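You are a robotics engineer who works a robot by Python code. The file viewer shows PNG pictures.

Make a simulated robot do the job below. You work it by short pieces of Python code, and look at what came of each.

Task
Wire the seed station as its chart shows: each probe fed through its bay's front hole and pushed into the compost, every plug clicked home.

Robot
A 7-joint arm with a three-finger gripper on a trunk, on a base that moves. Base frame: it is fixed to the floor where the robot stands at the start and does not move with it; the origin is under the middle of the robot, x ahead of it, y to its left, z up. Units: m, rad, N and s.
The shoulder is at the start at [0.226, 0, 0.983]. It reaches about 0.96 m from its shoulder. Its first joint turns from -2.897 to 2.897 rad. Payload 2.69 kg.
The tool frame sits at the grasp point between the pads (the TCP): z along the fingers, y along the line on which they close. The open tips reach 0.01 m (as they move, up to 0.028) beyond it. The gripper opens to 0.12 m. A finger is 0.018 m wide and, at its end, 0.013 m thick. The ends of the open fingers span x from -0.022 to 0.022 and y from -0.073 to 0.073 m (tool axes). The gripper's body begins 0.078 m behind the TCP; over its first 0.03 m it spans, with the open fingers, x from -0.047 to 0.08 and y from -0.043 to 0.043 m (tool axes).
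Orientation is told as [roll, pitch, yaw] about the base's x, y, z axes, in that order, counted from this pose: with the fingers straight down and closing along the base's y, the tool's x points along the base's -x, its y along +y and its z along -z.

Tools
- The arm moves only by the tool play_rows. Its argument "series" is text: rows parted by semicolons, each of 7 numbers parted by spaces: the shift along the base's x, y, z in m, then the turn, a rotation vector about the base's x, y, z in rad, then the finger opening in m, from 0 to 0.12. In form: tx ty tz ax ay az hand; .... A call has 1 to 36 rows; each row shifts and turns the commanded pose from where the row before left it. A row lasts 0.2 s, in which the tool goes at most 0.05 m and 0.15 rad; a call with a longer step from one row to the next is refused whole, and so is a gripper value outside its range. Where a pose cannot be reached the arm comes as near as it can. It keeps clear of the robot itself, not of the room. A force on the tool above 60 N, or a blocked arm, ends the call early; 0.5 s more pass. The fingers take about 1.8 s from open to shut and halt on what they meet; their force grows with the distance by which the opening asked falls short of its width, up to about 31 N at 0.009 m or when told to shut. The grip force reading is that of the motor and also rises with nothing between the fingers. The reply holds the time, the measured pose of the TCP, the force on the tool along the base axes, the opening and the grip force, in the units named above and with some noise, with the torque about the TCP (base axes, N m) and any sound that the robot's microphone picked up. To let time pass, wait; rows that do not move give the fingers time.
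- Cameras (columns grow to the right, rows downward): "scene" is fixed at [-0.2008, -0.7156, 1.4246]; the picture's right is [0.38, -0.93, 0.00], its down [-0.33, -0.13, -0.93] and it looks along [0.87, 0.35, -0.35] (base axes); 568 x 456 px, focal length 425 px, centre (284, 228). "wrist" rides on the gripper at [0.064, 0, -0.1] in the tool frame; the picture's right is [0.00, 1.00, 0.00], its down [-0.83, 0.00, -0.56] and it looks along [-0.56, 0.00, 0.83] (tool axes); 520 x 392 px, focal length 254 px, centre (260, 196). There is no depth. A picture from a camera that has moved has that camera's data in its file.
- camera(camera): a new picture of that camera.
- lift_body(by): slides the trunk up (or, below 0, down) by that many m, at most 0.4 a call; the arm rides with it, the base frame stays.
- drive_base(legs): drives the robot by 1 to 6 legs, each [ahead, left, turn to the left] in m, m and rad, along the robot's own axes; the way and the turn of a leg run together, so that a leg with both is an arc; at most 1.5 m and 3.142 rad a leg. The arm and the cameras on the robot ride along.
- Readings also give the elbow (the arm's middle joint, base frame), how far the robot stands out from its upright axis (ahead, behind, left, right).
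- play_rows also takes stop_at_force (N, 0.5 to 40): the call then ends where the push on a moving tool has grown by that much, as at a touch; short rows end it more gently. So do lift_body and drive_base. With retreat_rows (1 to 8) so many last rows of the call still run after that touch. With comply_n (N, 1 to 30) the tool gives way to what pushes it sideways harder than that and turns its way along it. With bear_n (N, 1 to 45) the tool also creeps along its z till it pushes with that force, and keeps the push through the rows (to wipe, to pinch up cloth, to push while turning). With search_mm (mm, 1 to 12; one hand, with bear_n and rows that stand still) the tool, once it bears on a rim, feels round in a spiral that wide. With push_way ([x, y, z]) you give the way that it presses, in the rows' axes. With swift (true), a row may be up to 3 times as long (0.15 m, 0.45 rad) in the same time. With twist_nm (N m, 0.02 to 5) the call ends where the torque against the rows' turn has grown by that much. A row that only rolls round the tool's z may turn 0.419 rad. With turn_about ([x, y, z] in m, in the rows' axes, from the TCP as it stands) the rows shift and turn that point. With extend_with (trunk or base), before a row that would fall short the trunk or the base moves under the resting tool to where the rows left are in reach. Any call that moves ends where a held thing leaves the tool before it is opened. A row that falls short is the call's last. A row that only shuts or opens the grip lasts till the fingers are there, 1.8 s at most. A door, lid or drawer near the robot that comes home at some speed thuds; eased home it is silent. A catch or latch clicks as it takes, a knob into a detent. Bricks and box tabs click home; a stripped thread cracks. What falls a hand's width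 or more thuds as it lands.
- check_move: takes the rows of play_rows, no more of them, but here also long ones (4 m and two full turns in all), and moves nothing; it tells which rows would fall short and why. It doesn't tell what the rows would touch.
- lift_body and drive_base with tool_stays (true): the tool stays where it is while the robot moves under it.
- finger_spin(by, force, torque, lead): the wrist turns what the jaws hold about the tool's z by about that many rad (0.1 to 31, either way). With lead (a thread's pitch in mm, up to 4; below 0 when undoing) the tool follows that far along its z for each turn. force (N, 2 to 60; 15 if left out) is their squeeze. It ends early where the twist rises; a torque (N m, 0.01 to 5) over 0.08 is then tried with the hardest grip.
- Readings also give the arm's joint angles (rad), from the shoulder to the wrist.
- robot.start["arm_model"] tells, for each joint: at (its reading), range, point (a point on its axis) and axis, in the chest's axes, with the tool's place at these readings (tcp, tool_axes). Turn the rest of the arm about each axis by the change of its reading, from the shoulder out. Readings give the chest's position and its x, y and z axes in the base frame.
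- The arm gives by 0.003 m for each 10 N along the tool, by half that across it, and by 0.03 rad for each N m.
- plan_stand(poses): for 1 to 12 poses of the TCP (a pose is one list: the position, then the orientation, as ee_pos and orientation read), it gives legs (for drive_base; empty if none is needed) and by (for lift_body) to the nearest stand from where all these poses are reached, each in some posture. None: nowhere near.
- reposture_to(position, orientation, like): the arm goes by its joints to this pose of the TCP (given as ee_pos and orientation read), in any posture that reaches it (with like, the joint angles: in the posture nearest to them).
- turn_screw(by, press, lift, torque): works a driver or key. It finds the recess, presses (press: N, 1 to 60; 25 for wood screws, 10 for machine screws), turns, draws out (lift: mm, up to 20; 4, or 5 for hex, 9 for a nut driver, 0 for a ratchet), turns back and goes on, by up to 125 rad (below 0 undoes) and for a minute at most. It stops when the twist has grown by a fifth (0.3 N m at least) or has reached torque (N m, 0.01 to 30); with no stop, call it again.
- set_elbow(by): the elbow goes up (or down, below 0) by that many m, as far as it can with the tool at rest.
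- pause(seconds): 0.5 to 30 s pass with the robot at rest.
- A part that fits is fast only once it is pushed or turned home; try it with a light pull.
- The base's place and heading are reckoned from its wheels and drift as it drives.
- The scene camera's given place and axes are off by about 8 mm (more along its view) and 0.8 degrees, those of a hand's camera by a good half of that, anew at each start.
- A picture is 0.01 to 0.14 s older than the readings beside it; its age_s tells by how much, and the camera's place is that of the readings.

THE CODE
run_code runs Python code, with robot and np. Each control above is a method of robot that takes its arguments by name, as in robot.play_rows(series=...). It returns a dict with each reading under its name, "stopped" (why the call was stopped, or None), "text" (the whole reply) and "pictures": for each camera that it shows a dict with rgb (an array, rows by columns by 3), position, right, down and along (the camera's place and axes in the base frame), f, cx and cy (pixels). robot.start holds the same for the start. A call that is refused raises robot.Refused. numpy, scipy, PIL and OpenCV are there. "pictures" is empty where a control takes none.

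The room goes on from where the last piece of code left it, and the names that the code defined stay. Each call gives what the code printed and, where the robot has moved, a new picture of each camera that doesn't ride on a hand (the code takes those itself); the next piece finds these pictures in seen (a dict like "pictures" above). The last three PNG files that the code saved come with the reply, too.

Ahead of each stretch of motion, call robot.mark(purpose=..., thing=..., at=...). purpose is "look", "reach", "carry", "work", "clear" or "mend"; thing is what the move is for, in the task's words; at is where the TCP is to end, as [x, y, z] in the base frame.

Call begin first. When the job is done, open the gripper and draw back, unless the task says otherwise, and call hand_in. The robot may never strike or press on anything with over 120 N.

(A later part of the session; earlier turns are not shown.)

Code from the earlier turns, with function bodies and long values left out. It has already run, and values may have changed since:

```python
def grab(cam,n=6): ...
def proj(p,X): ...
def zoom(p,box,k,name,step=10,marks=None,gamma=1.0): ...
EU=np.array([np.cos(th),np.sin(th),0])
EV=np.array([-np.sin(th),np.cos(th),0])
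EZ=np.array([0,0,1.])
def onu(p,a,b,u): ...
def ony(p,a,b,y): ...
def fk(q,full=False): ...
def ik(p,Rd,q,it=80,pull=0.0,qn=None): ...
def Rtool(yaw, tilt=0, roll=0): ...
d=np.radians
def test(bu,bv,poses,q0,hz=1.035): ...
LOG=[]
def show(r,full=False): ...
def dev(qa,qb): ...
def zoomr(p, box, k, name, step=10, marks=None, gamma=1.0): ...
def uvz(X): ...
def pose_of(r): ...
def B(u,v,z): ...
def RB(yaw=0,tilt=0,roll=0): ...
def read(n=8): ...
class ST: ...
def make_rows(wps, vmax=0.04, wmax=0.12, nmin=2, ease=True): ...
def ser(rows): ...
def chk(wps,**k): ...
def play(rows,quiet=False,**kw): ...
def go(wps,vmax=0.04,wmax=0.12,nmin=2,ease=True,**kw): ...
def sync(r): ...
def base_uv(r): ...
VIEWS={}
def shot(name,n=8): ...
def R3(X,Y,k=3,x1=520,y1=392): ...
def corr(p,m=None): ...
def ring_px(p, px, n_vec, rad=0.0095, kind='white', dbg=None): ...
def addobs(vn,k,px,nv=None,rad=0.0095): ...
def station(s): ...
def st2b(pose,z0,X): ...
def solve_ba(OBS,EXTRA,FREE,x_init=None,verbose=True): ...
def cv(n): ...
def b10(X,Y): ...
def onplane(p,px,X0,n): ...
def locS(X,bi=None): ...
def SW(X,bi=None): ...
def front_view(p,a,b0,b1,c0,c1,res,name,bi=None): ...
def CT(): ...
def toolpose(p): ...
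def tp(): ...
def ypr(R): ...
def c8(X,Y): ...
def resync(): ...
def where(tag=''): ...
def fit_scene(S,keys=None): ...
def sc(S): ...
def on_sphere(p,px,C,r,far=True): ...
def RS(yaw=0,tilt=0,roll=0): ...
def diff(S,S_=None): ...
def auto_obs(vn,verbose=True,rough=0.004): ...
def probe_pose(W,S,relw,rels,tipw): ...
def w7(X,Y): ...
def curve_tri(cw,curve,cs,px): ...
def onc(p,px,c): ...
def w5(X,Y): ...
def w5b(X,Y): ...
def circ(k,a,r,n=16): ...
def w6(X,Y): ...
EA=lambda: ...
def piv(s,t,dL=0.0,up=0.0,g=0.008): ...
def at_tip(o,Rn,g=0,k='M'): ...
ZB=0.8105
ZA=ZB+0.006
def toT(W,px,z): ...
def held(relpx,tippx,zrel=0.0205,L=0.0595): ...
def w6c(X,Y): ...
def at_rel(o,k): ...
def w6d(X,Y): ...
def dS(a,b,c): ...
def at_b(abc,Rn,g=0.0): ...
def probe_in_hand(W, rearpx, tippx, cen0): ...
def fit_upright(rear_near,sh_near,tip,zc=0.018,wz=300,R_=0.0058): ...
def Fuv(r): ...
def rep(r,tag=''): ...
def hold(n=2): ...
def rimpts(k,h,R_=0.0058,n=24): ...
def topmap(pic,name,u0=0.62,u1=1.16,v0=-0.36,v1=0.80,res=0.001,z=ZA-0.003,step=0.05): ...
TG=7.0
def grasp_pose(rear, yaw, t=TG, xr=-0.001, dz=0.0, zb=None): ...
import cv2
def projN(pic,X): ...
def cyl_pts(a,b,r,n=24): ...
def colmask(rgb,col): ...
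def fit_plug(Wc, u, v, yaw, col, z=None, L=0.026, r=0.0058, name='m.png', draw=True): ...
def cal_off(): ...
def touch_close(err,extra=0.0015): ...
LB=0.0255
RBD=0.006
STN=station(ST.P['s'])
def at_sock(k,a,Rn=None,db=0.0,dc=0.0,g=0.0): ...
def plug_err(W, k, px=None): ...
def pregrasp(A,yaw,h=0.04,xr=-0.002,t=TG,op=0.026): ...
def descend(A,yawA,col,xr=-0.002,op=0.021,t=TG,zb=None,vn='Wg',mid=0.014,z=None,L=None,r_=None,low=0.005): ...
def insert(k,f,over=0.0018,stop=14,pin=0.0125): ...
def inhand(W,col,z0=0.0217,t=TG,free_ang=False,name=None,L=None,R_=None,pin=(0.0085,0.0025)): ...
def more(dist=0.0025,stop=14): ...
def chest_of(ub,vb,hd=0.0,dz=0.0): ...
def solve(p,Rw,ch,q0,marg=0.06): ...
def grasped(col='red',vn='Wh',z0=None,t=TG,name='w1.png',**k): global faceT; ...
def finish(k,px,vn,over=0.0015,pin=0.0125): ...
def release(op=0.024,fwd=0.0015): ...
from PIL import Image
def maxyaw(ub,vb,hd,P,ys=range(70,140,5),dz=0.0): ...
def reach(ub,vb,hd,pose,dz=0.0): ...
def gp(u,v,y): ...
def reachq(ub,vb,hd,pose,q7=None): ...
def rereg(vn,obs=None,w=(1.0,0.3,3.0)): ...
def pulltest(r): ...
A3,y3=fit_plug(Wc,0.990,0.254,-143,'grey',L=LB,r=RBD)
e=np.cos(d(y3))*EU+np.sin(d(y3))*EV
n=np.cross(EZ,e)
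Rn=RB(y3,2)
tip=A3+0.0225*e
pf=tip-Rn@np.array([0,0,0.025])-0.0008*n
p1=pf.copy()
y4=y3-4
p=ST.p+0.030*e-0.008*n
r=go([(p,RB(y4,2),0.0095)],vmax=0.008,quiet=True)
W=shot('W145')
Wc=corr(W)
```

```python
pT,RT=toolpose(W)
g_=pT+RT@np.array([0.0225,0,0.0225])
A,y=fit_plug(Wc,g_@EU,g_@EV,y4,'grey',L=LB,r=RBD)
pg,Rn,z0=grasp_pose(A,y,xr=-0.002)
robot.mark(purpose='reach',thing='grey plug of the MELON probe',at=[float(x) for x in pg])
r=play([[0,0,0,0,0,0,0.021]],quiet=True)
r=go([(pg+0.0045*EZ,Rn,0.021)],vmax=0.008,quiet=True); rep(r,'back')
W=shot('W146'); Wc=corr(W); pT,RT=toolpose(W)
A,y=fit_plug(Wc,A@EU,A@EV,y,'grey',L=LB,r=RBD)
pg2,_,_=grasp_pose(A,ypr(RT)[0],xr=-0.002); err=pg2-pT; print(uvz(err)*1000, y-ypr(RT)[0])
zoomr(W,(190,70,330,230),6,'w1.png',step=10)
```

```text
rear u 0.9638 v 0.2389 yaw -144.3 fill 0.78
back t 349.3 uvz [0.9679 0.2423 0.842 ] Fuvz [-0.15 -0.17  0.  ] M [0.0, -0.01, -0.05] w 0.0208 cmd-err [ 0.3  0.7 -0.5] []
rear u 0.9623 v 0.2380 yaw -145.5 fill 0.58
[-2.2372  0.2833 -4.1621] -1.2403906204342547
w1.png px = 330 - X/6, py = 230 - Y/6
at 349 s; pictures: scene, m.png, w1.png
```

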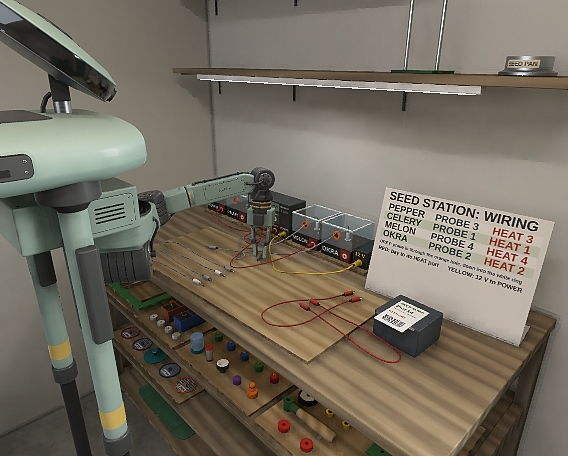

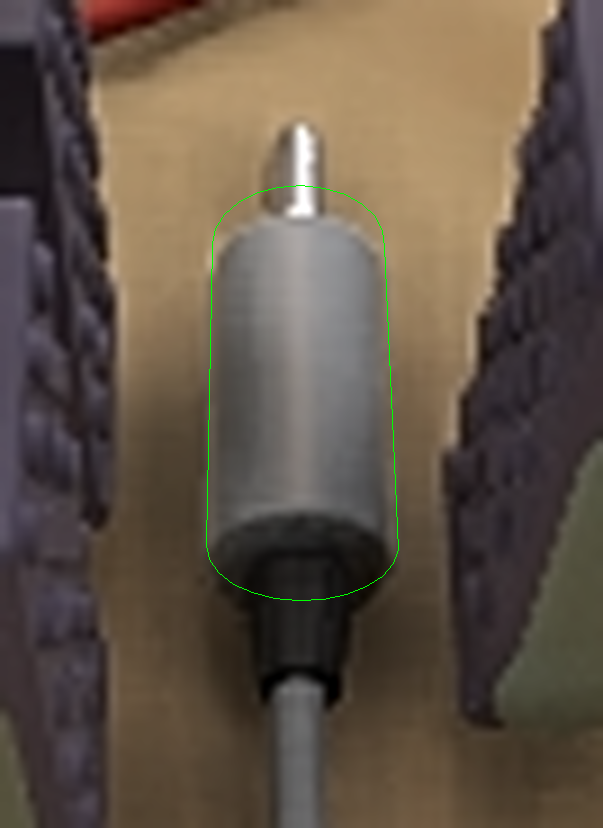

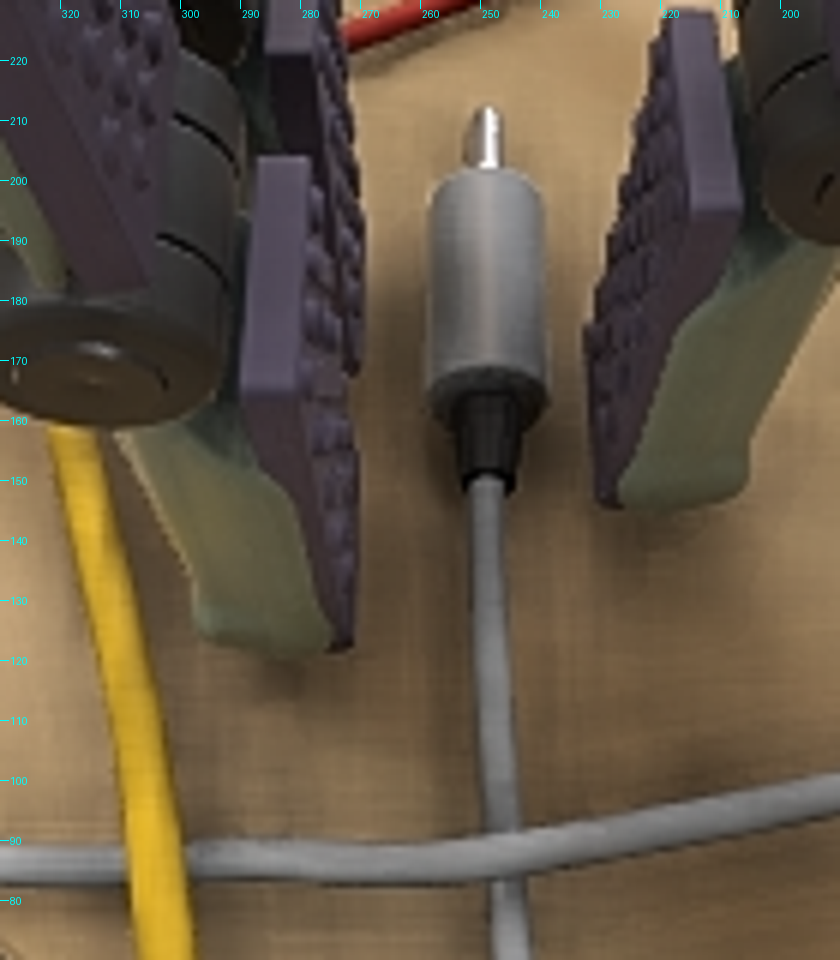

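```python
e=np.cos(d(y))*EU+np.sin(d(y))*EV
A=A-0.0024*e
pg2,_,_=grasp_pose(A,ypr(RT)[0],xr=-0.002); err=pg2-pT; print(uvz(err)*1000)
r=touch_close(err)
W=shot('W147')
def show_inhand(W,xr,z0=0.0219,t=TG,name='w1.png',pin=(0.0135,0.00175),L=LB):
    C=CT(); e=np.array([-np.cos(d(t)),0,np.sin(d(t))]); a=np.array([0,0,z0])-xr*e
    x0,x1,y0,y1=230,272,148,232; K2=10
    im=cv2.resize(np.clip(W['rgb'],0,255).astype(np.uint8)[y0:y1,x0:x1],None,fx=K2,fy=K2,interpolation=cv2.INTER_CUBIC)
    for aa,bb,rr in ((a,a+L*e,RBD),(a+L*e,a+(L+pin[0])*e,pin[1]),(a-0.009*e,a,0.003)):
        P=(projN(C,cyl_pts(aa,bb,rr))-[x0,y0])*K2-0.5
        cv2.polylines(im,[cv2.convexHull(P.astype(np.int32))],True,(0,255,0),1)
    Image.fromarray(im).rotate(180).save(name); return a+L*e
print(show_inhand(W,-0.002))
```

```text
[-0.2595  1.643  -4.1621]
touch t 350.4 uvz [0.9685 0.2433 0.8396] Fuvz [-1.05  0.42  0.4 ] M [-0.01, 0.02, -0.02] w 0.0208 cmd-err [0. 0. 0.] ['stopped in row 2: the force on the tool chang']
close t 351.4 uvz [0.9681 0.2433 0.8434] Fuvz [-0.09  0.77  1.76] M [0.04, 0.04, -0.02] w 0.0084 cmd-err [-0.4  0.   3.8] []
[-0.0273  0.      0.0253]
at 351 s; pictures: scene, w1.png
```

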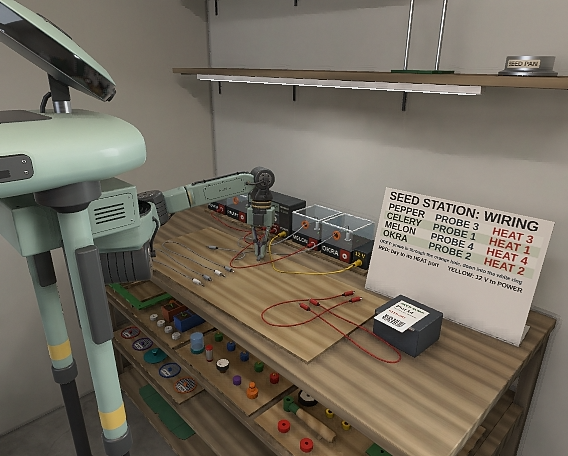

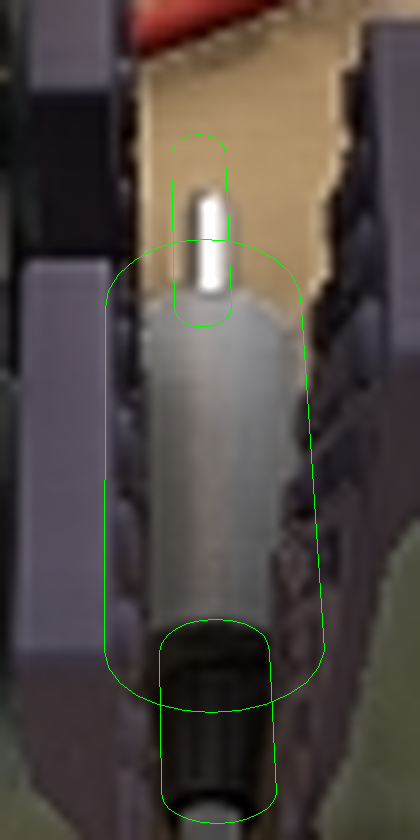

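```python
yh=ypr(ST.R)[0]
pg,Rn,z0=grasp_pose(A+0.0015*e,yh,t=1.5,xr=-0.002); print(uvz(pg),z0)
robot.mark(purpose='mend',thing='grey plug of the MELON probe, deeper grip',at=[float(x) for x in pg])
r=play([[0,0,0,0,0,0,0.019]],quiet=True)
r=go([(pg+0.004*EZ,Rn,0.019)],vmax=0.004,wmax=0.06,quiet=True); rep(r,'upright')
W=shot('W148'); Wc=corr(W); pT,RT=toolpose(W)
A2,y2=fit_plug(Wc,A@EU,A@EV,y,'grey',L=LB,r=RBD)
zoomr(W,(190,70,330,230),6,'w1.png',step=10)
print(RT.T@(A2-pT))
```

```text
[0.9651 0.24   0.8361] 0.0195740335195769
upright t 353.0 uvz [0.9649 0.2374 0.8427] Fuvz [ 0.25 -0.33 -0.3 ] M [0.04, -0.01, 0.02] w 0.0188 cmd-err [-0.1 -2.6  2.6] []
rear u 0.9638 v 0.2372 yaw -144.5 fill 0.61
w1.png px = 330 - X/6, py = 230 - Y/6
[-0.0014 -0.0004  0.0247]
at 353 s; pictures: scene, m.png, w1.png
```

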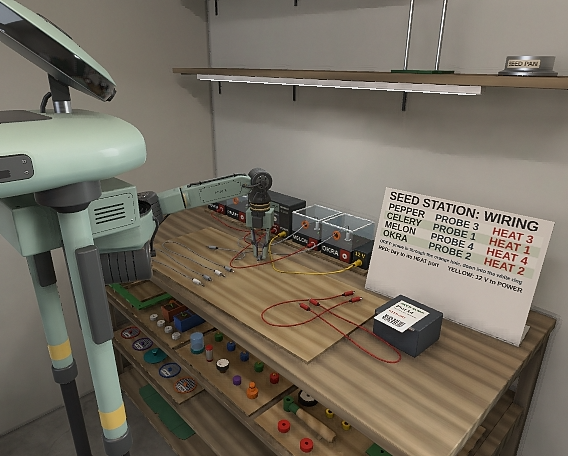

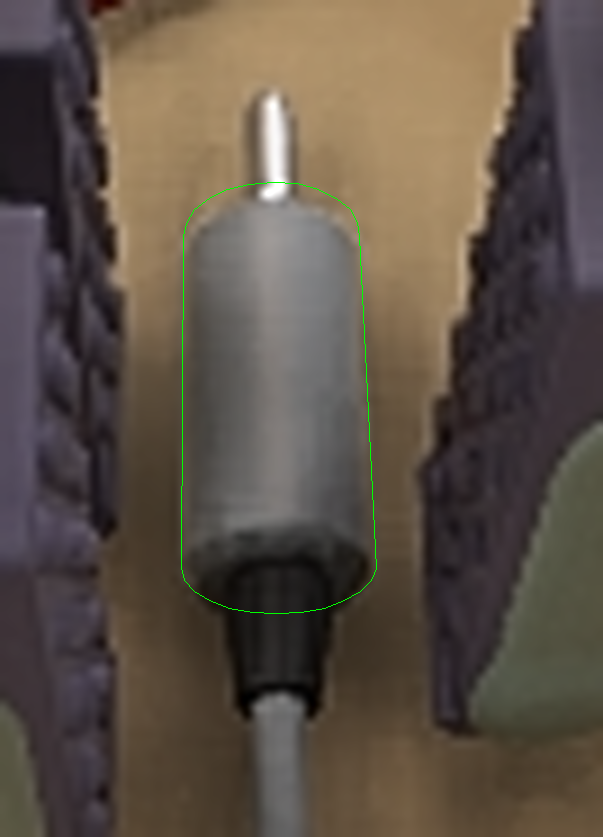

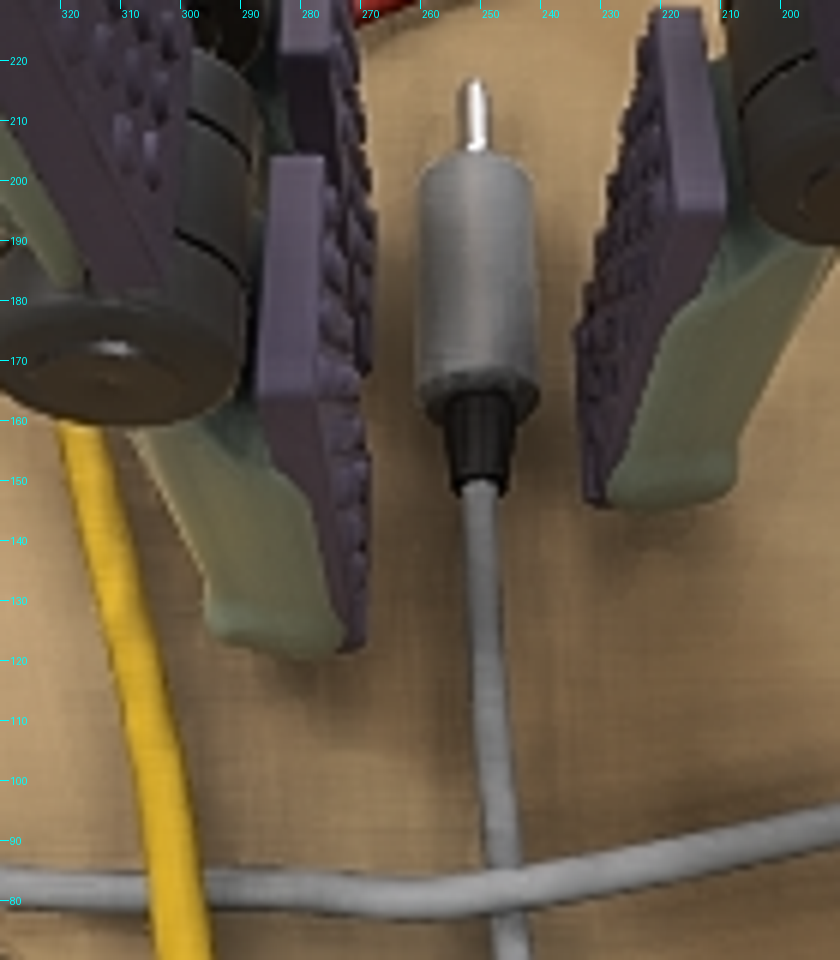

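```python
p=ST.p-0.0025*e; p[2]=0.8335
r=go([(p,ST.R,0.019)],vmax=0.003,stop_at_force=3.0,quiet=True); rep(r,'touch')
r=play([[0,0,0,0,0,0,0.0]],quiet=True); rep(r,'close')
W=shot('W149'); print(ypr(toolpose(W)[1]))
print(show_inhand(W,-0.002,z0=0.0200,t=1.5))
```

```text
touch t 353.8 uvz [0.9659 0.2399 0.8381] Fuvz [-1.06  0.2   2.3 ] M [-0.03, -0.02, -0.02] w 0.0188 cmd-err [-1.3 -1.6  4.6] []
close t 354.6 uvz [0.9669 0.2401 0.8371] Fuvz [-0.03 -1.12  2.78] M [-0.06, -0.05, -0.02] w 0.0113 cmd-err [-0.3 -1.4  3.6] []
[-144.08    1.45    0.42]
[-0.0275  0.      0.0207]
at 355 s; pictures: scene, w1.png
```

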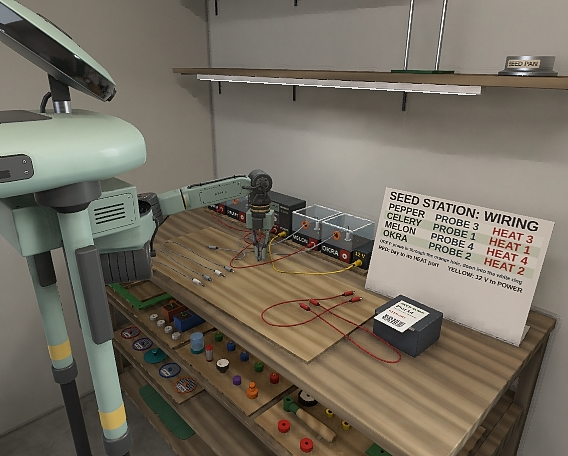

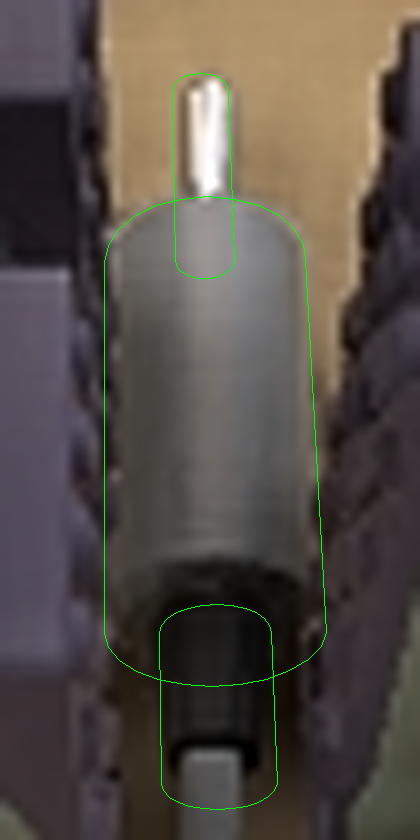

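```python
faceT=np.array([-0.0275,-0.0002,0.0205]); Rg=RS(0,1.5)
end=at_sock('p4',-0.025,Rn=Rg)
wps=[(ST.p+0.022*EZ+0.012*e,RB(-144,1.5),0.0),(B(0.895,0.215,0.885),RB(-135,1.5),0.0),(B(0.905,0.27,0.925),RB(-85,1.5),0.0),(B(0.99,0.335,0.925),RB(-20,1.5),0.0),(end[0]-0.025*EU+0.004*EZ,Rg,0.0),end]
t=chk(wps)['text']
if 'every row' in t:
    robot.mark(purpose='carry',thing='grey plug of the MELON probe to PROBE 4',at=[float(x) for x in end[0]])
    r=go(wps,vmax=0.03,quiet=True); rep(r,'carry')
    W=shot('W150'); Wc=corr(W)
    zoomr(W,(225,170,280,245),10,'w1.png',step=5,marks=[proj(Wc,SW(STN['p4']))])
    zoomr(W,(0,0,520,392),2,'w2.png',step=50)
    auto_obs('W150')
    plug_err(W,'p4')
    show_inhand(W,-0.002,z0=0.0198,t=1.5,name='w3.png')
```

```text
every row is in reach
carry t 360.9 uvz [1.0807 0.3462 0.9009] Fuvz [0.09 0.04 0.2 ] M [-0.01, 0.03, 0.01] w 0.0113 cmd-err [-1.4 -1.2  2.9] []
w1.png px = 280 - X/10, py = 245 - Y/10
w2.png px = 520 - X/2, py = 392 - Y/2
  rej p4 0.0087 0.91 0.0017
W150 [('h2', [-1.6, 0.0]), ('p2', [-2.1, -0.2]), ('h1', [-1.8, -0.1]), ('p1', [-2.3, -0.2]), ('sC', [-2.1, -0.2])]
face rel socket abc mm [-26.3  -1.1   2.2] ypr [0.67 1.51 0.25]
at 361 s; pictures: scene, w1.png, w2.png, w3.png
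```

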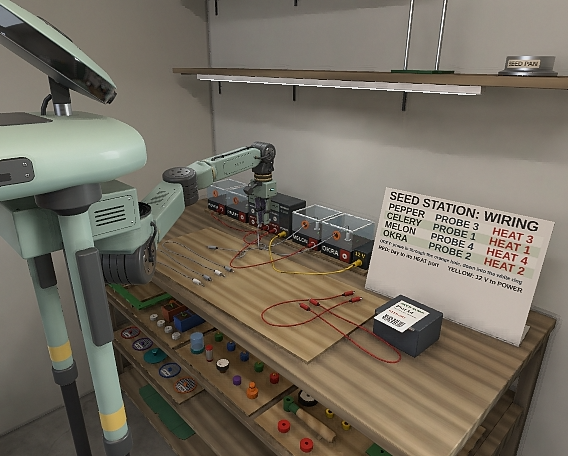

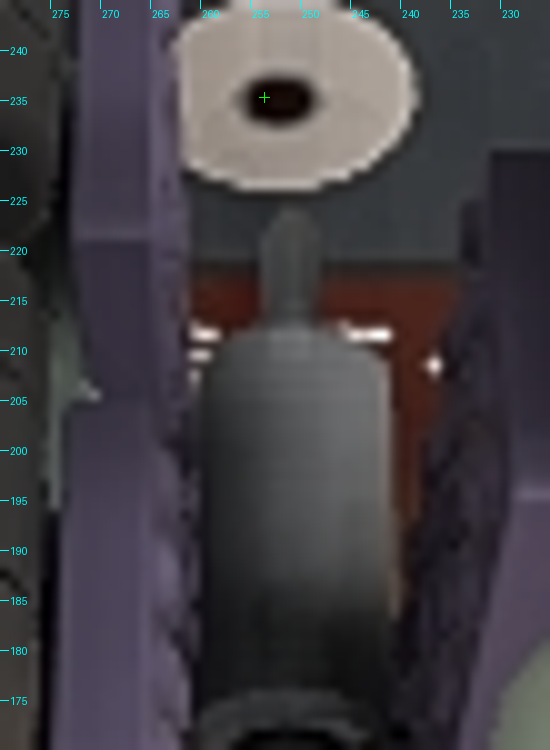

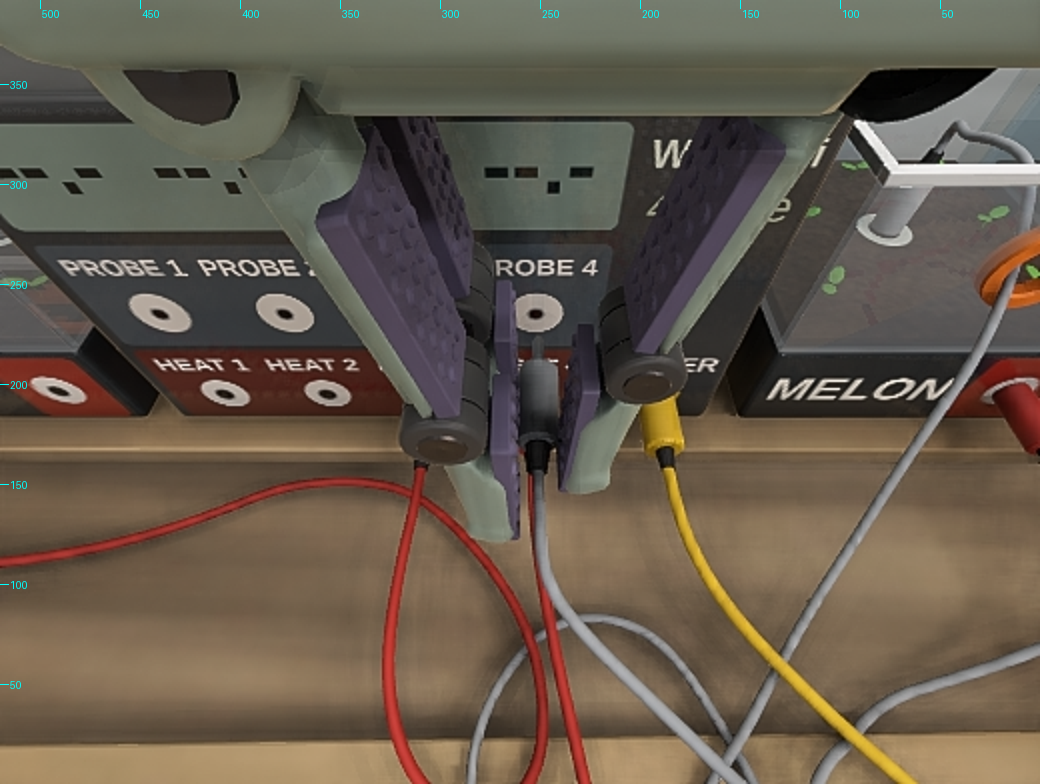

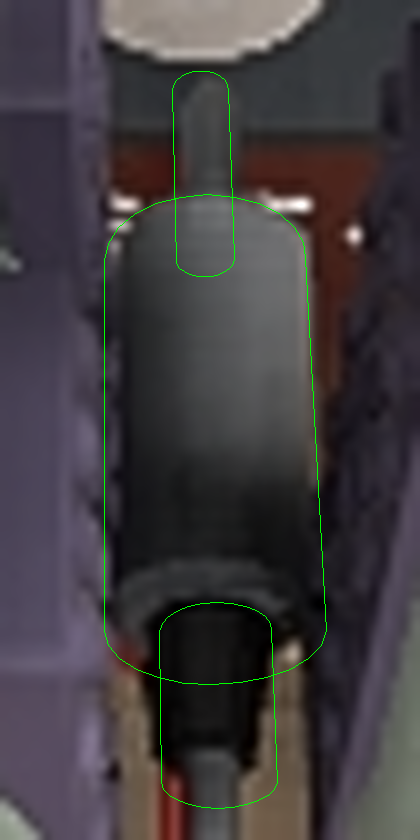

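```python
faceT=np.array([-0.0273,-0.0004,0.0205])
f=plug_err(W,'p4',(252.1,235.0))
robot.mark(purpose='work',thing='grey plug of the MELON probe into PROBE 4',at=[float(x) for x in at_sock('p4',0,Rn=Rg)[0]])
r=go([(ST.p+dS(-0.0165-f[0],-f[1],-f[2]*0.8),ST.R,0.0)],vmax=0.003,quiet=True); rep(r,'near')
W=shot('W151'); Wc=corr(W)
zoomr(W,(232,200,272,245),16,'w1.png',step=5,marks=[proj(Wc,SW(STN['p4']))])
plug_err(W,'p4')
```

```text
face rel socket abc mm [-26.5  -0.4   2.4] ypr [0.67 1.51 0.25]
near t 362.5 uvz [1.0909 0.3455 0.8989] Fuvz [ 0.21 -1.   -1.  ] M [-0.01, 0.05, 0.0] w 0.0113 cmd-err [-1.3 -2.3  2.8] []
w1.png px = 272 - X/16, py = 245 - Y/16
face rel socket abc mm [-16.4  -2.2  -0.9] ypr [0.64 1.37 0.29]
at 362 s; pictures: scene, w1.png
```

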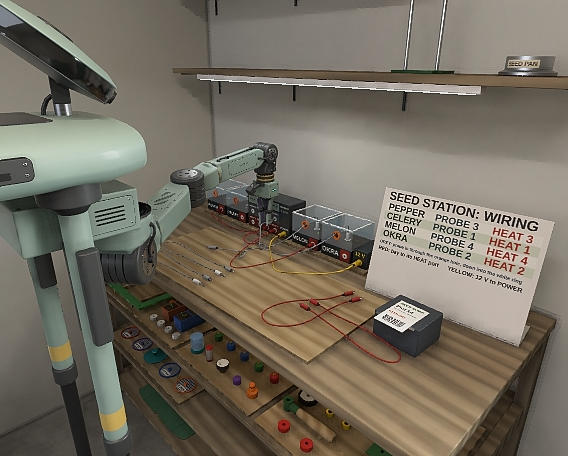

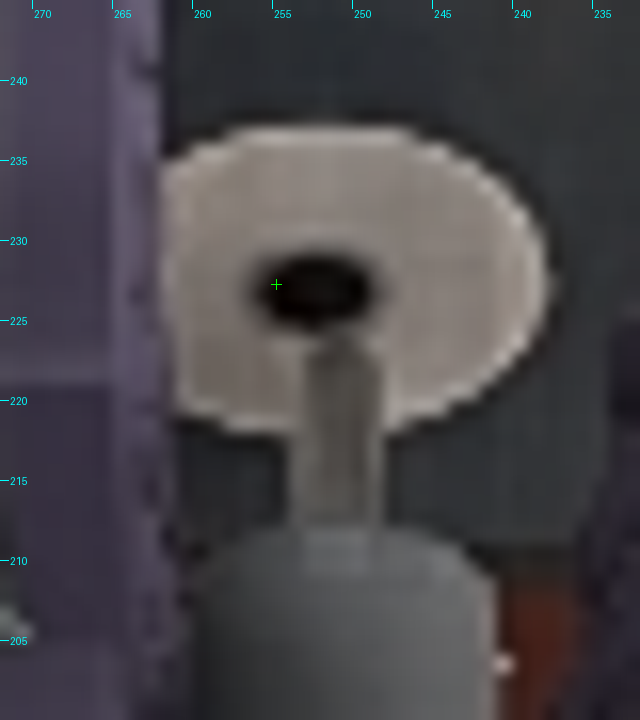

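```python
f=plug_err(W,'p4',(252.4,226.8))
f2=np.array([f[0],-0.0011,f[2]*0.5])
r=insert('p4',f2,over=0.0035,stop=15,pin=0.0148)
W=shot('W152'); Wc=corr(W)
zoomr(W,(225,160,280,235),10,'w1.png',step=5,marks=[proj(Wc,SW(STN['p4']))])
plug_err(W,'p4'); print(r['text'][-200:])
```

```text
face rel socket abc mm [-16.4  -0.7  -0.5] ypr [0.64 1.37 0.29]
push t 364.4 uvz [1.1038 0.3492 0.8993] Fuvz [-8.94 -4.01  1.5 ] M [-0.02, 0.23, -0.1] w 0.0113 cmd-err [-8.3  0.3  3. ] []
w1.png px = 280 - X/10, py = 235 - Y/10
face rel socket abc mm [-4.1 -1.6 -0.3] ypr [0.49 0.98 0.06]
g: [0.2259, -0.0087, -0.4]
stands out: [0.939, 0.306, 0.313, 0.306]
chest position: [0.3409, -0.0602, 1.0314]
chest axes: [[0.9218, -0.3876, 0.0008], [0.3876, 0.9218, -0.0001], [-0.0007, 0.0004, 1.0]]
at 364 s; pictures: scene, w1.png
```

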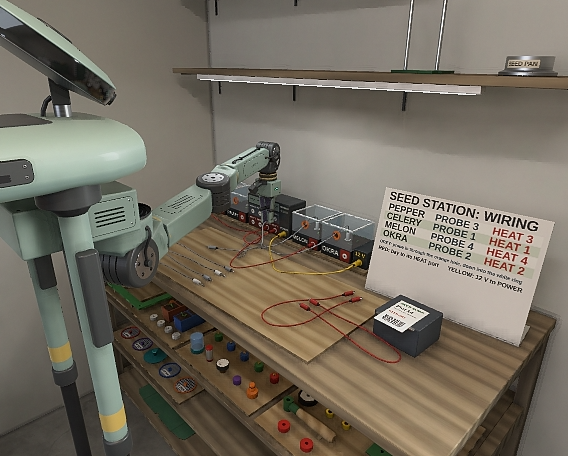

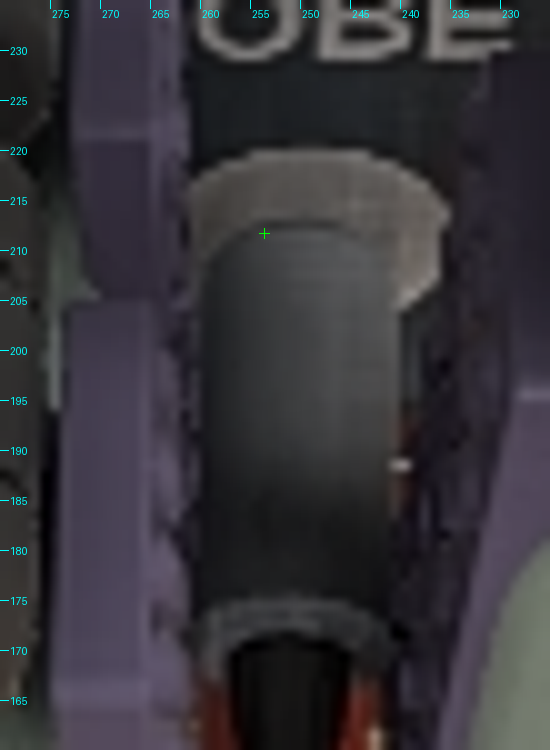

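```python
print(r['joint angles'],uvz(np.array(r['elbow'])))
print(chk([(ST.p+dS(0.004,0,0),ST.R,0.0)])['text'])
r=more(0.0035,stop=10); print(r['joint angles'],uvz(np.array(r['elbow'])))
W=shot('W153'); Wc=corr(W)
zoomr(W,(225,160,280,235),10,'w1.png',step=5,marks=[proj(Wc,SW(STN['p4']))])
plug_err(W,'p4'); print(r['text'][-300:])
```

```text
[-0.475, 1.719, 1.641, 0.183, -1.669, -1.688, 0.29] [0.7706 0.2095 1.0841]
would fall short: row 2 (row 2: the arm is stretched; short by 0.004 m and 0.0 rad; no clear posture reaches the last pose from here; it does with the base 0.1 m ahead and 0.0 to the left; it does with the tool turned by [0.105, -0.244, 0.0] rad about the base axes; with extend_with the robot looks for a place from which the rows are in reach)
would fall short: row 2 (row 2: the arm is stretched; short by 0.004 m and 0.0 rad; no clear posture reaches the last pose from here; it does with the base 0.1 m ahead and 0.0 to the left; it does with the tool turned by [0.105, -0.244, 0.0] rad about the base axes; with extend_with the robot looks for a place from which the rows are in reach)
more t 365.0 uvz [1.1041 0.349  0.8992] Fuvz [-7.4  -1.51  1.4 ] M [0.0, 0.19, -0.09] w 0.0113 cmd-err [-11.5   0.1   2.9] []
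[-0.529, 1.719, 1.628, 0.291, -1.669, -1.677, 0.232] [0.7631 0.2276 1.0846]
w1.png px = 280 - X/10, py = 235 - Y/10
face rel socket abc mm [-3.3 -1.   0.8] ypr [0.57 1.06 0.3 ]
bout the tool's z of: [2.793, -3.316]
trunk travel left (down, up): [-0.61, 0.004]
robot x, y, heading: [0.226, -0.0088, -0.4]
stands out: [0.939, 0.306, 0.311, 0.306]
chest position: [0.3404, -0.0589, 1.0339]
chest axes: [[0.9218, -0.3877, 0.0008], [0.3877, 0.9218, -0.0001], [-0.0006, 0.0004, 1.0]]
at 365 s; pictures: scene, w1.png
```

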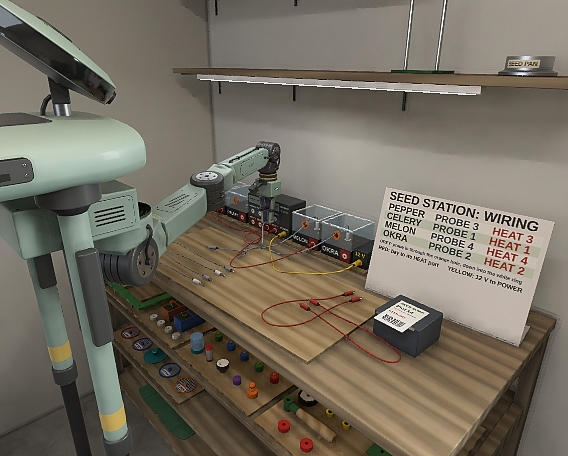

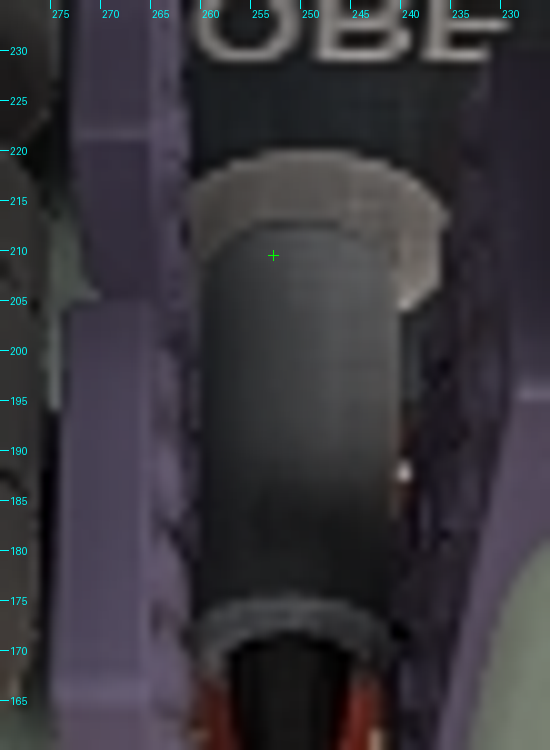

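```python
robot.mark(purpose='work',thing='grey plug of the MELON probe into PROBE 4',at=[float(x) for x in at_sock('p4',0,Rn=Rg)[0]])
pm=tp()[0]; print(uvz(ST.p-pm))
r=go([(ST.p-((ST.p-pm)@EA()-0.0005)*EA(),ST.R,0.0)],vmax=0.006,quiet=True); rep(r,'ease'); print(r['joint angles'])
r=hold(); rep(r)
print(r['text'])
```

```text
[ 0.0113  0.0026 -0.0027]
ease t 365.9 uvz [1.0957 0.3482 0.8995] Fuvz [-0.09 -0.8   0.4 ] M [-0.07, -0.01, 0.0] w 0.0113 cmd-err [-9.  -0.7  3.2] []
[-0.665, 1.726, 1.604, 0.55, -1.679, -1.658, 0.11]
 t 366.3 uvz [1.0956 0.3481 0.8996] Fuvz [-0.02 -0.93 -0.11] M [-0.01, 0.02, -0.06] w 0.0113 cmd-err [-9.1 -0.8  3.3] []
time_s: 366.3
ee_pos: [1.1445, -0.1076, 0.8996]
orientation: [0.003, -0.026, -0.396]
contact_force: [-0.6, -0.6, 1.1]
mean force: [-0.38, -0.85, -0.11]
moment: [-0.01, 0.02, -0.06]
grip_width: 0.0113
grip_force: 31.0
joint angles: [-0.663, 1.726, 1.604, 0.548, -1.679, -1.66, 0.11]
elbow: [0.7854, -0.0422, 1.0895]
joints allow a turn about the tool's z of: [2.793, -3.142]
trunk travel left (down, up): [-0.61, 0.004]
robot x, y, heading: [0.2259, -0.0088, -0.4]
stands out: [0.93, 0.306, 0.309, 0.306]
chest position: [0.3408, -0.0593, 1.0335]
chest axes: [[0.9218, -0.3877, 0.0], [0.3877, 0.9218, 0.0001], [0.0, -0.0001, 1.0]]
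at 366 s; pictures: scene
```

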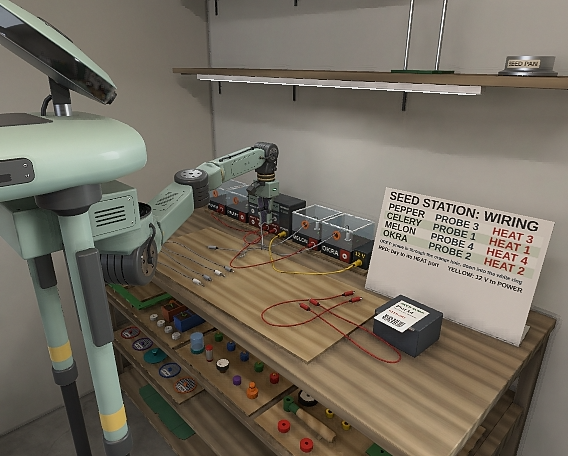

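```python
r=robot.drive_base(legs=[[0.04,0.0,0.0]],tool_stays=True,stop_at_force=10); LOG.append(r); sync(r); rep(r,'drive'); print(base_uv(r),r['joint angles'])
ST.P['bp'][5]=ST.P['bp'][4].copy(); ST.base=5
W=shot('W154'); Wc=corr(W)
auto_obs('W154'); rereg('W154')
zoomr(W,(225,160,280,235),10,'w1.png',step=5,marks=[proj(Wc,SW(STN['p4']))])
f=plug_err(W,'p4')
```

```text
drive t 367.7 uvz [1.0954 0.3485 0.8997] Fuvz [-2.38 -0.79  1.1 ] M [0.01, -0.01, -0.03] w 0.0113 cmd-err [0. 0. 0.] []
(array([0.2522, 0.0762]), np.float64(-22.8)) [-0.88, 1.751, 1.597, 0.927, -1.726, -1.632, -0.052]
  rej pw 0.0108 0.65 0.0033
W154 [('h2', [-0.4, -0.7]), ('p2', [-0.7, -0.8]), ('h1', [-0.5, -0.7]), ('p1', [-0.7, -0.9]), ('sC', [-0.3, -0.8])]
rereg [-0.57 -0.64  0.05] res [-0.2 -0.  -0.   0.1 -0.  -0.   0.2  0.1  0.  -0. ]
w1.png px = 280 - X/10, py = 235 - Y/10
face rel socket abc mm [-11.6   0.6  -0. ] ypr [0.54 1.43 0.24]
at 368 s; pictures: scene, w1.png
```

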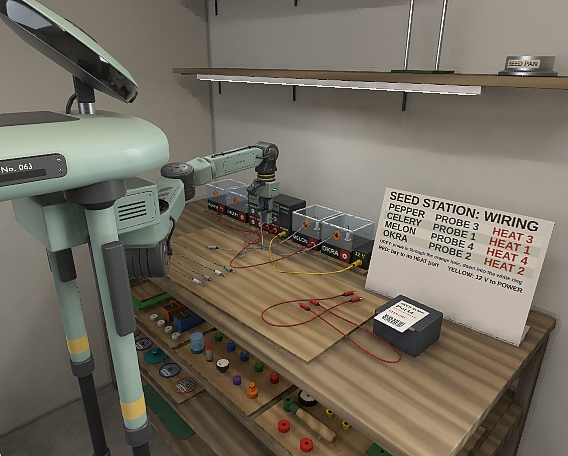

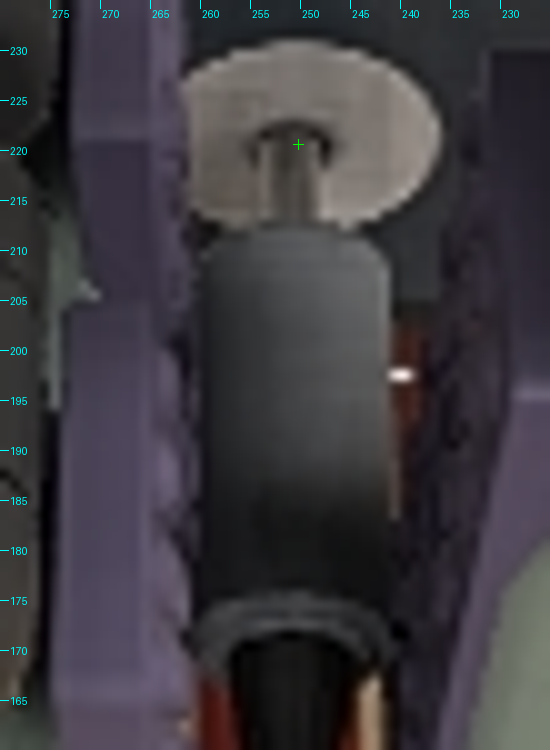

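```python
r=go([(ST.p+dS(0.0116+0.0032,0,0),ST.R,0.0)],vmax=0.003,stop_at_force=15,quiet=True); rep(r,'push')
W=shot('W155'); Wc=corr(W)
zoomr(W,(225,160,280,235),10,'w1.png',step=5,marks=[proj(Wc,SW(STN['p4']))])
plug_err(W,'p4'); print(r['text'][-100:])
zoomr(W,(0,0,520,392),2,'w2.png',step=50)
```

```text
push t 369.4 uvz [1.1054 0.3486 0.8993] Fuvz [-10.78  -1.21  -0.2 ] M [0.05, 0.3, -0.06] w 0.0113 cmd-err [-4.8  0.1 -0.4] ['heard: snap']
w1.png px = 280 - X/10, py = 235 - Y/10
face rel socket abc mm [-1.2  0.5  1.5] ypr [0.57 0.79 0.16]
hest axes: [[0.9219, -0.3874, 0.0008], [0.3874, 0.9219, 0.0002], [-0.0008, 0.0001, 1.0]]
heard: snap
w2.png px = 520 - X/2, py = 392 - Y/2
at 369 s; pictures: scene, w1.png, w2.png
```

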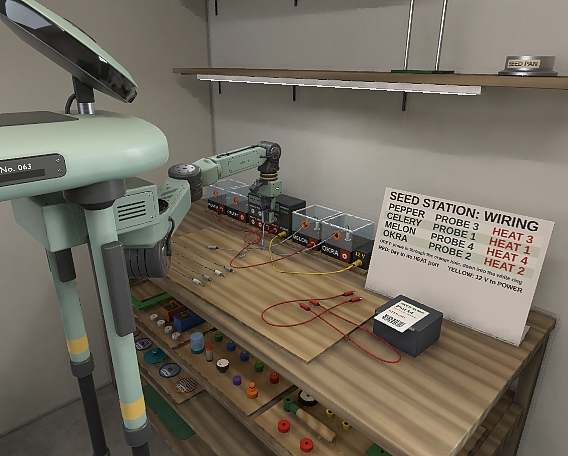

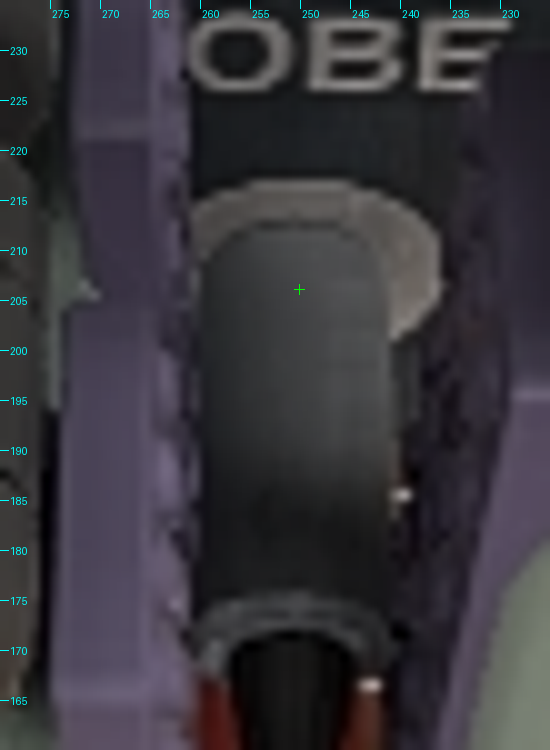

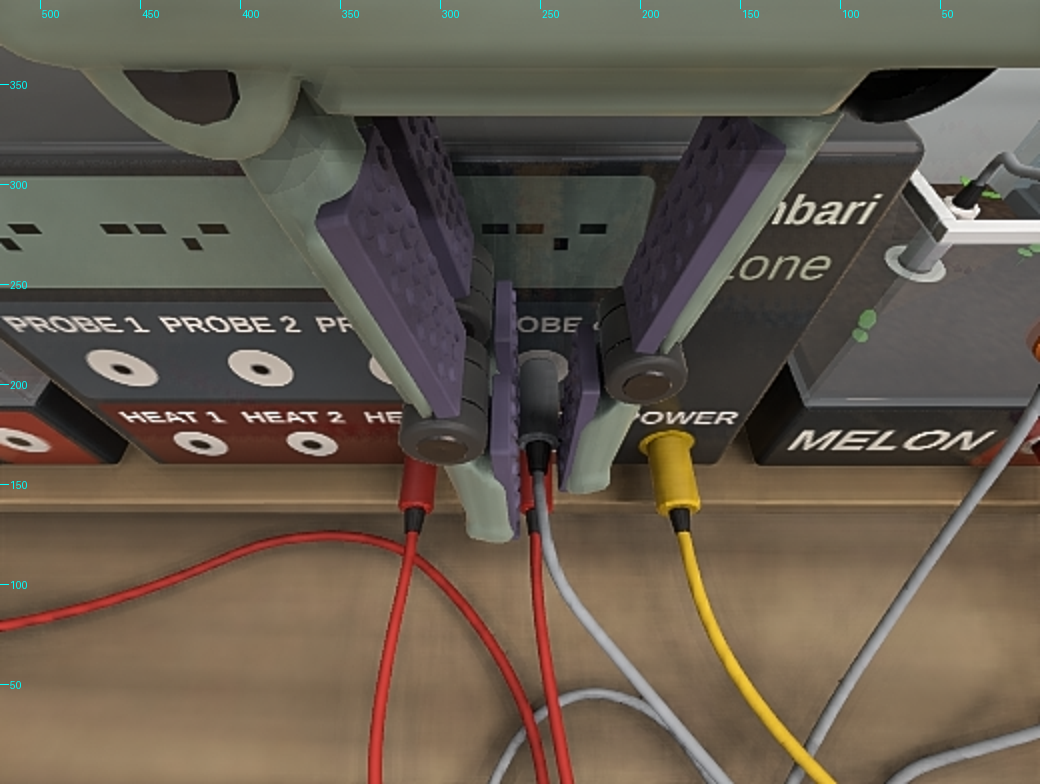

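```python
r=pulltest(r)
W=shot('W156'); zoomr(W,(225,160,280,235),10,'w1.png',step=5)
if Fuv(r)[0]>1.0:
    release(0.024,0.001)
    A=B(0.958,-0.135,ZA); pg,pre=pregrasp(A,-12,h=0.07,op=0.024)
    pre=(pre[0]-0.025*EU,pre[1],0.024)
    wps=[(ST.p+0.028*EZ-0.006*EU,ST.R,0.024),(B(1.03,0.29,0.955),RB(-2,3),0.024),(B(0.94,0.03,0.95),RB(-8,6),0.024),pre]
    t=chk(wps)['text']
    if 'every row' in t:
        robot.mark(purpose='reach',thing='red lead for OKRA',at=[float(x) for x in pg])
        r=go(wps,quiet=True); rep(r,'pre'); print(r['joint angles'])
        W=shot('W157'); Wc=corr(W)
        zoomr(W,(0,0,520,392),2,'w2.png',step=50)
```

```text
pull t 370.6 uvz [1.105  0.3486 0.8988] Fuvz [ 4.36  0.27 -0.51] M [0.01, -0.01, 0.03] w 0.0113 cmd-err [ 0.9  0.  -0.9] []
moved out mm 0.4
w1.png px = 280 - X/10, py = 235 - Y/10
open t 372.2 uvz [1.105  0.349  0.8989] Fuvz [ 0.34  0.47 -0.2 ] M [0.01, -0.02, 0.03] w 0.0247 cmd-err [-0.2  0.4 -0.8] []
every row is in reach
pre t 376.1 uvz [ 0.9217 -0.1326  0.9081] Fuvz [-0.49  1.42  0.1 ] M [-0.02, 0.01, 0.0] w 0.0247 cmd-err [-0.9  0.2  0.1] []
[-0.517, 1.861, 1.499, 1.895, -1.756, -1.503, -1.178]
w2.png px = 520 - X/2, py = 392 - Y/2
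at 376 s; pictures: scene, w1.png, w2.png
```

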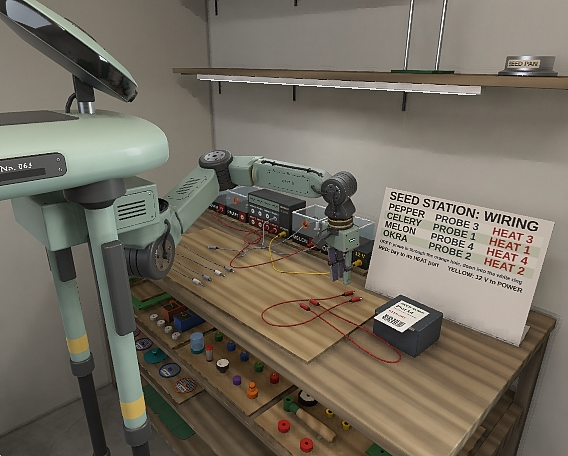

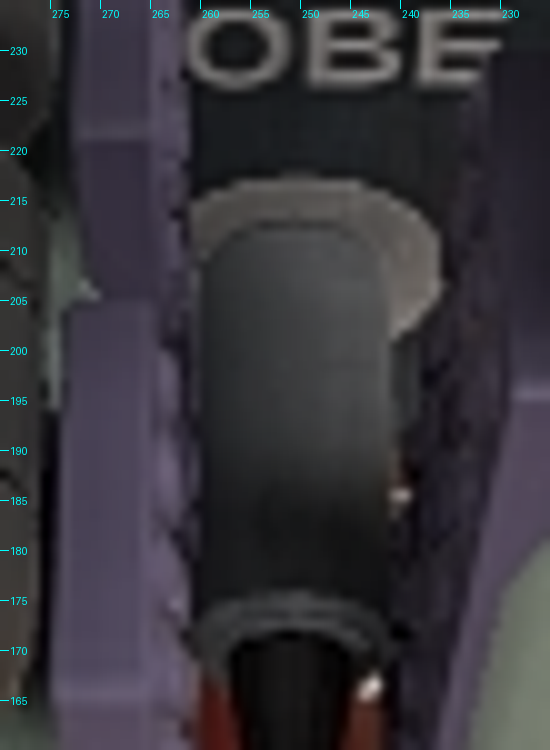

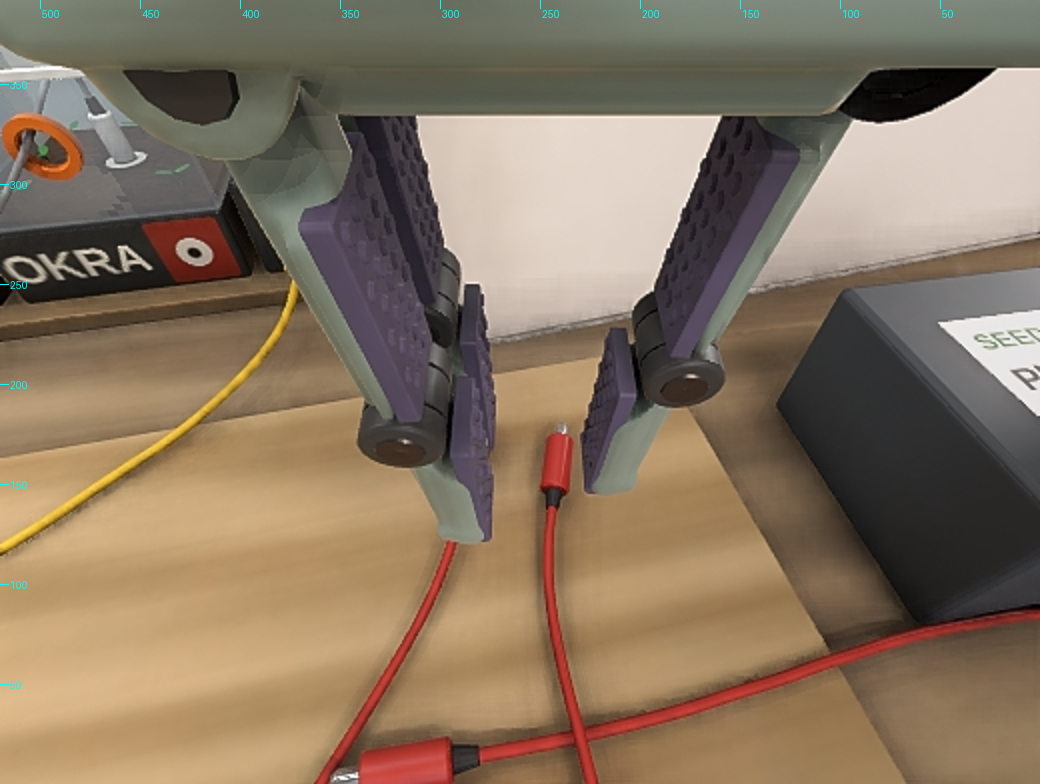

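```python
zoomr(W,(190,0,380,60),6,'w1.png',step=10)
A,y=fit_plug(Wc,0.955,-0.152,-15,'red',L=LB,r=RBD)
for k in ('W118','W119','W127'):
    print(k,np.round(uvz(np.array(VIEWS[k]['r']['ee_pos'])),3))
S=grab('scene',12); zoom(S,(255,275,415,365),7,'s.png')
```

```text
w1.png px = 380 - X/6, py = 60 - Y/6
rear u 0.9523 v -0.1487 yaw -20.0 fill 0.75
W118 [0.752 0.079 0.889]
W119 [0.753 0.078 0.89 ]
W127 [0.713 0.083 0.872]
at 376 s; pictures: w1.png, m.png, s.png
```

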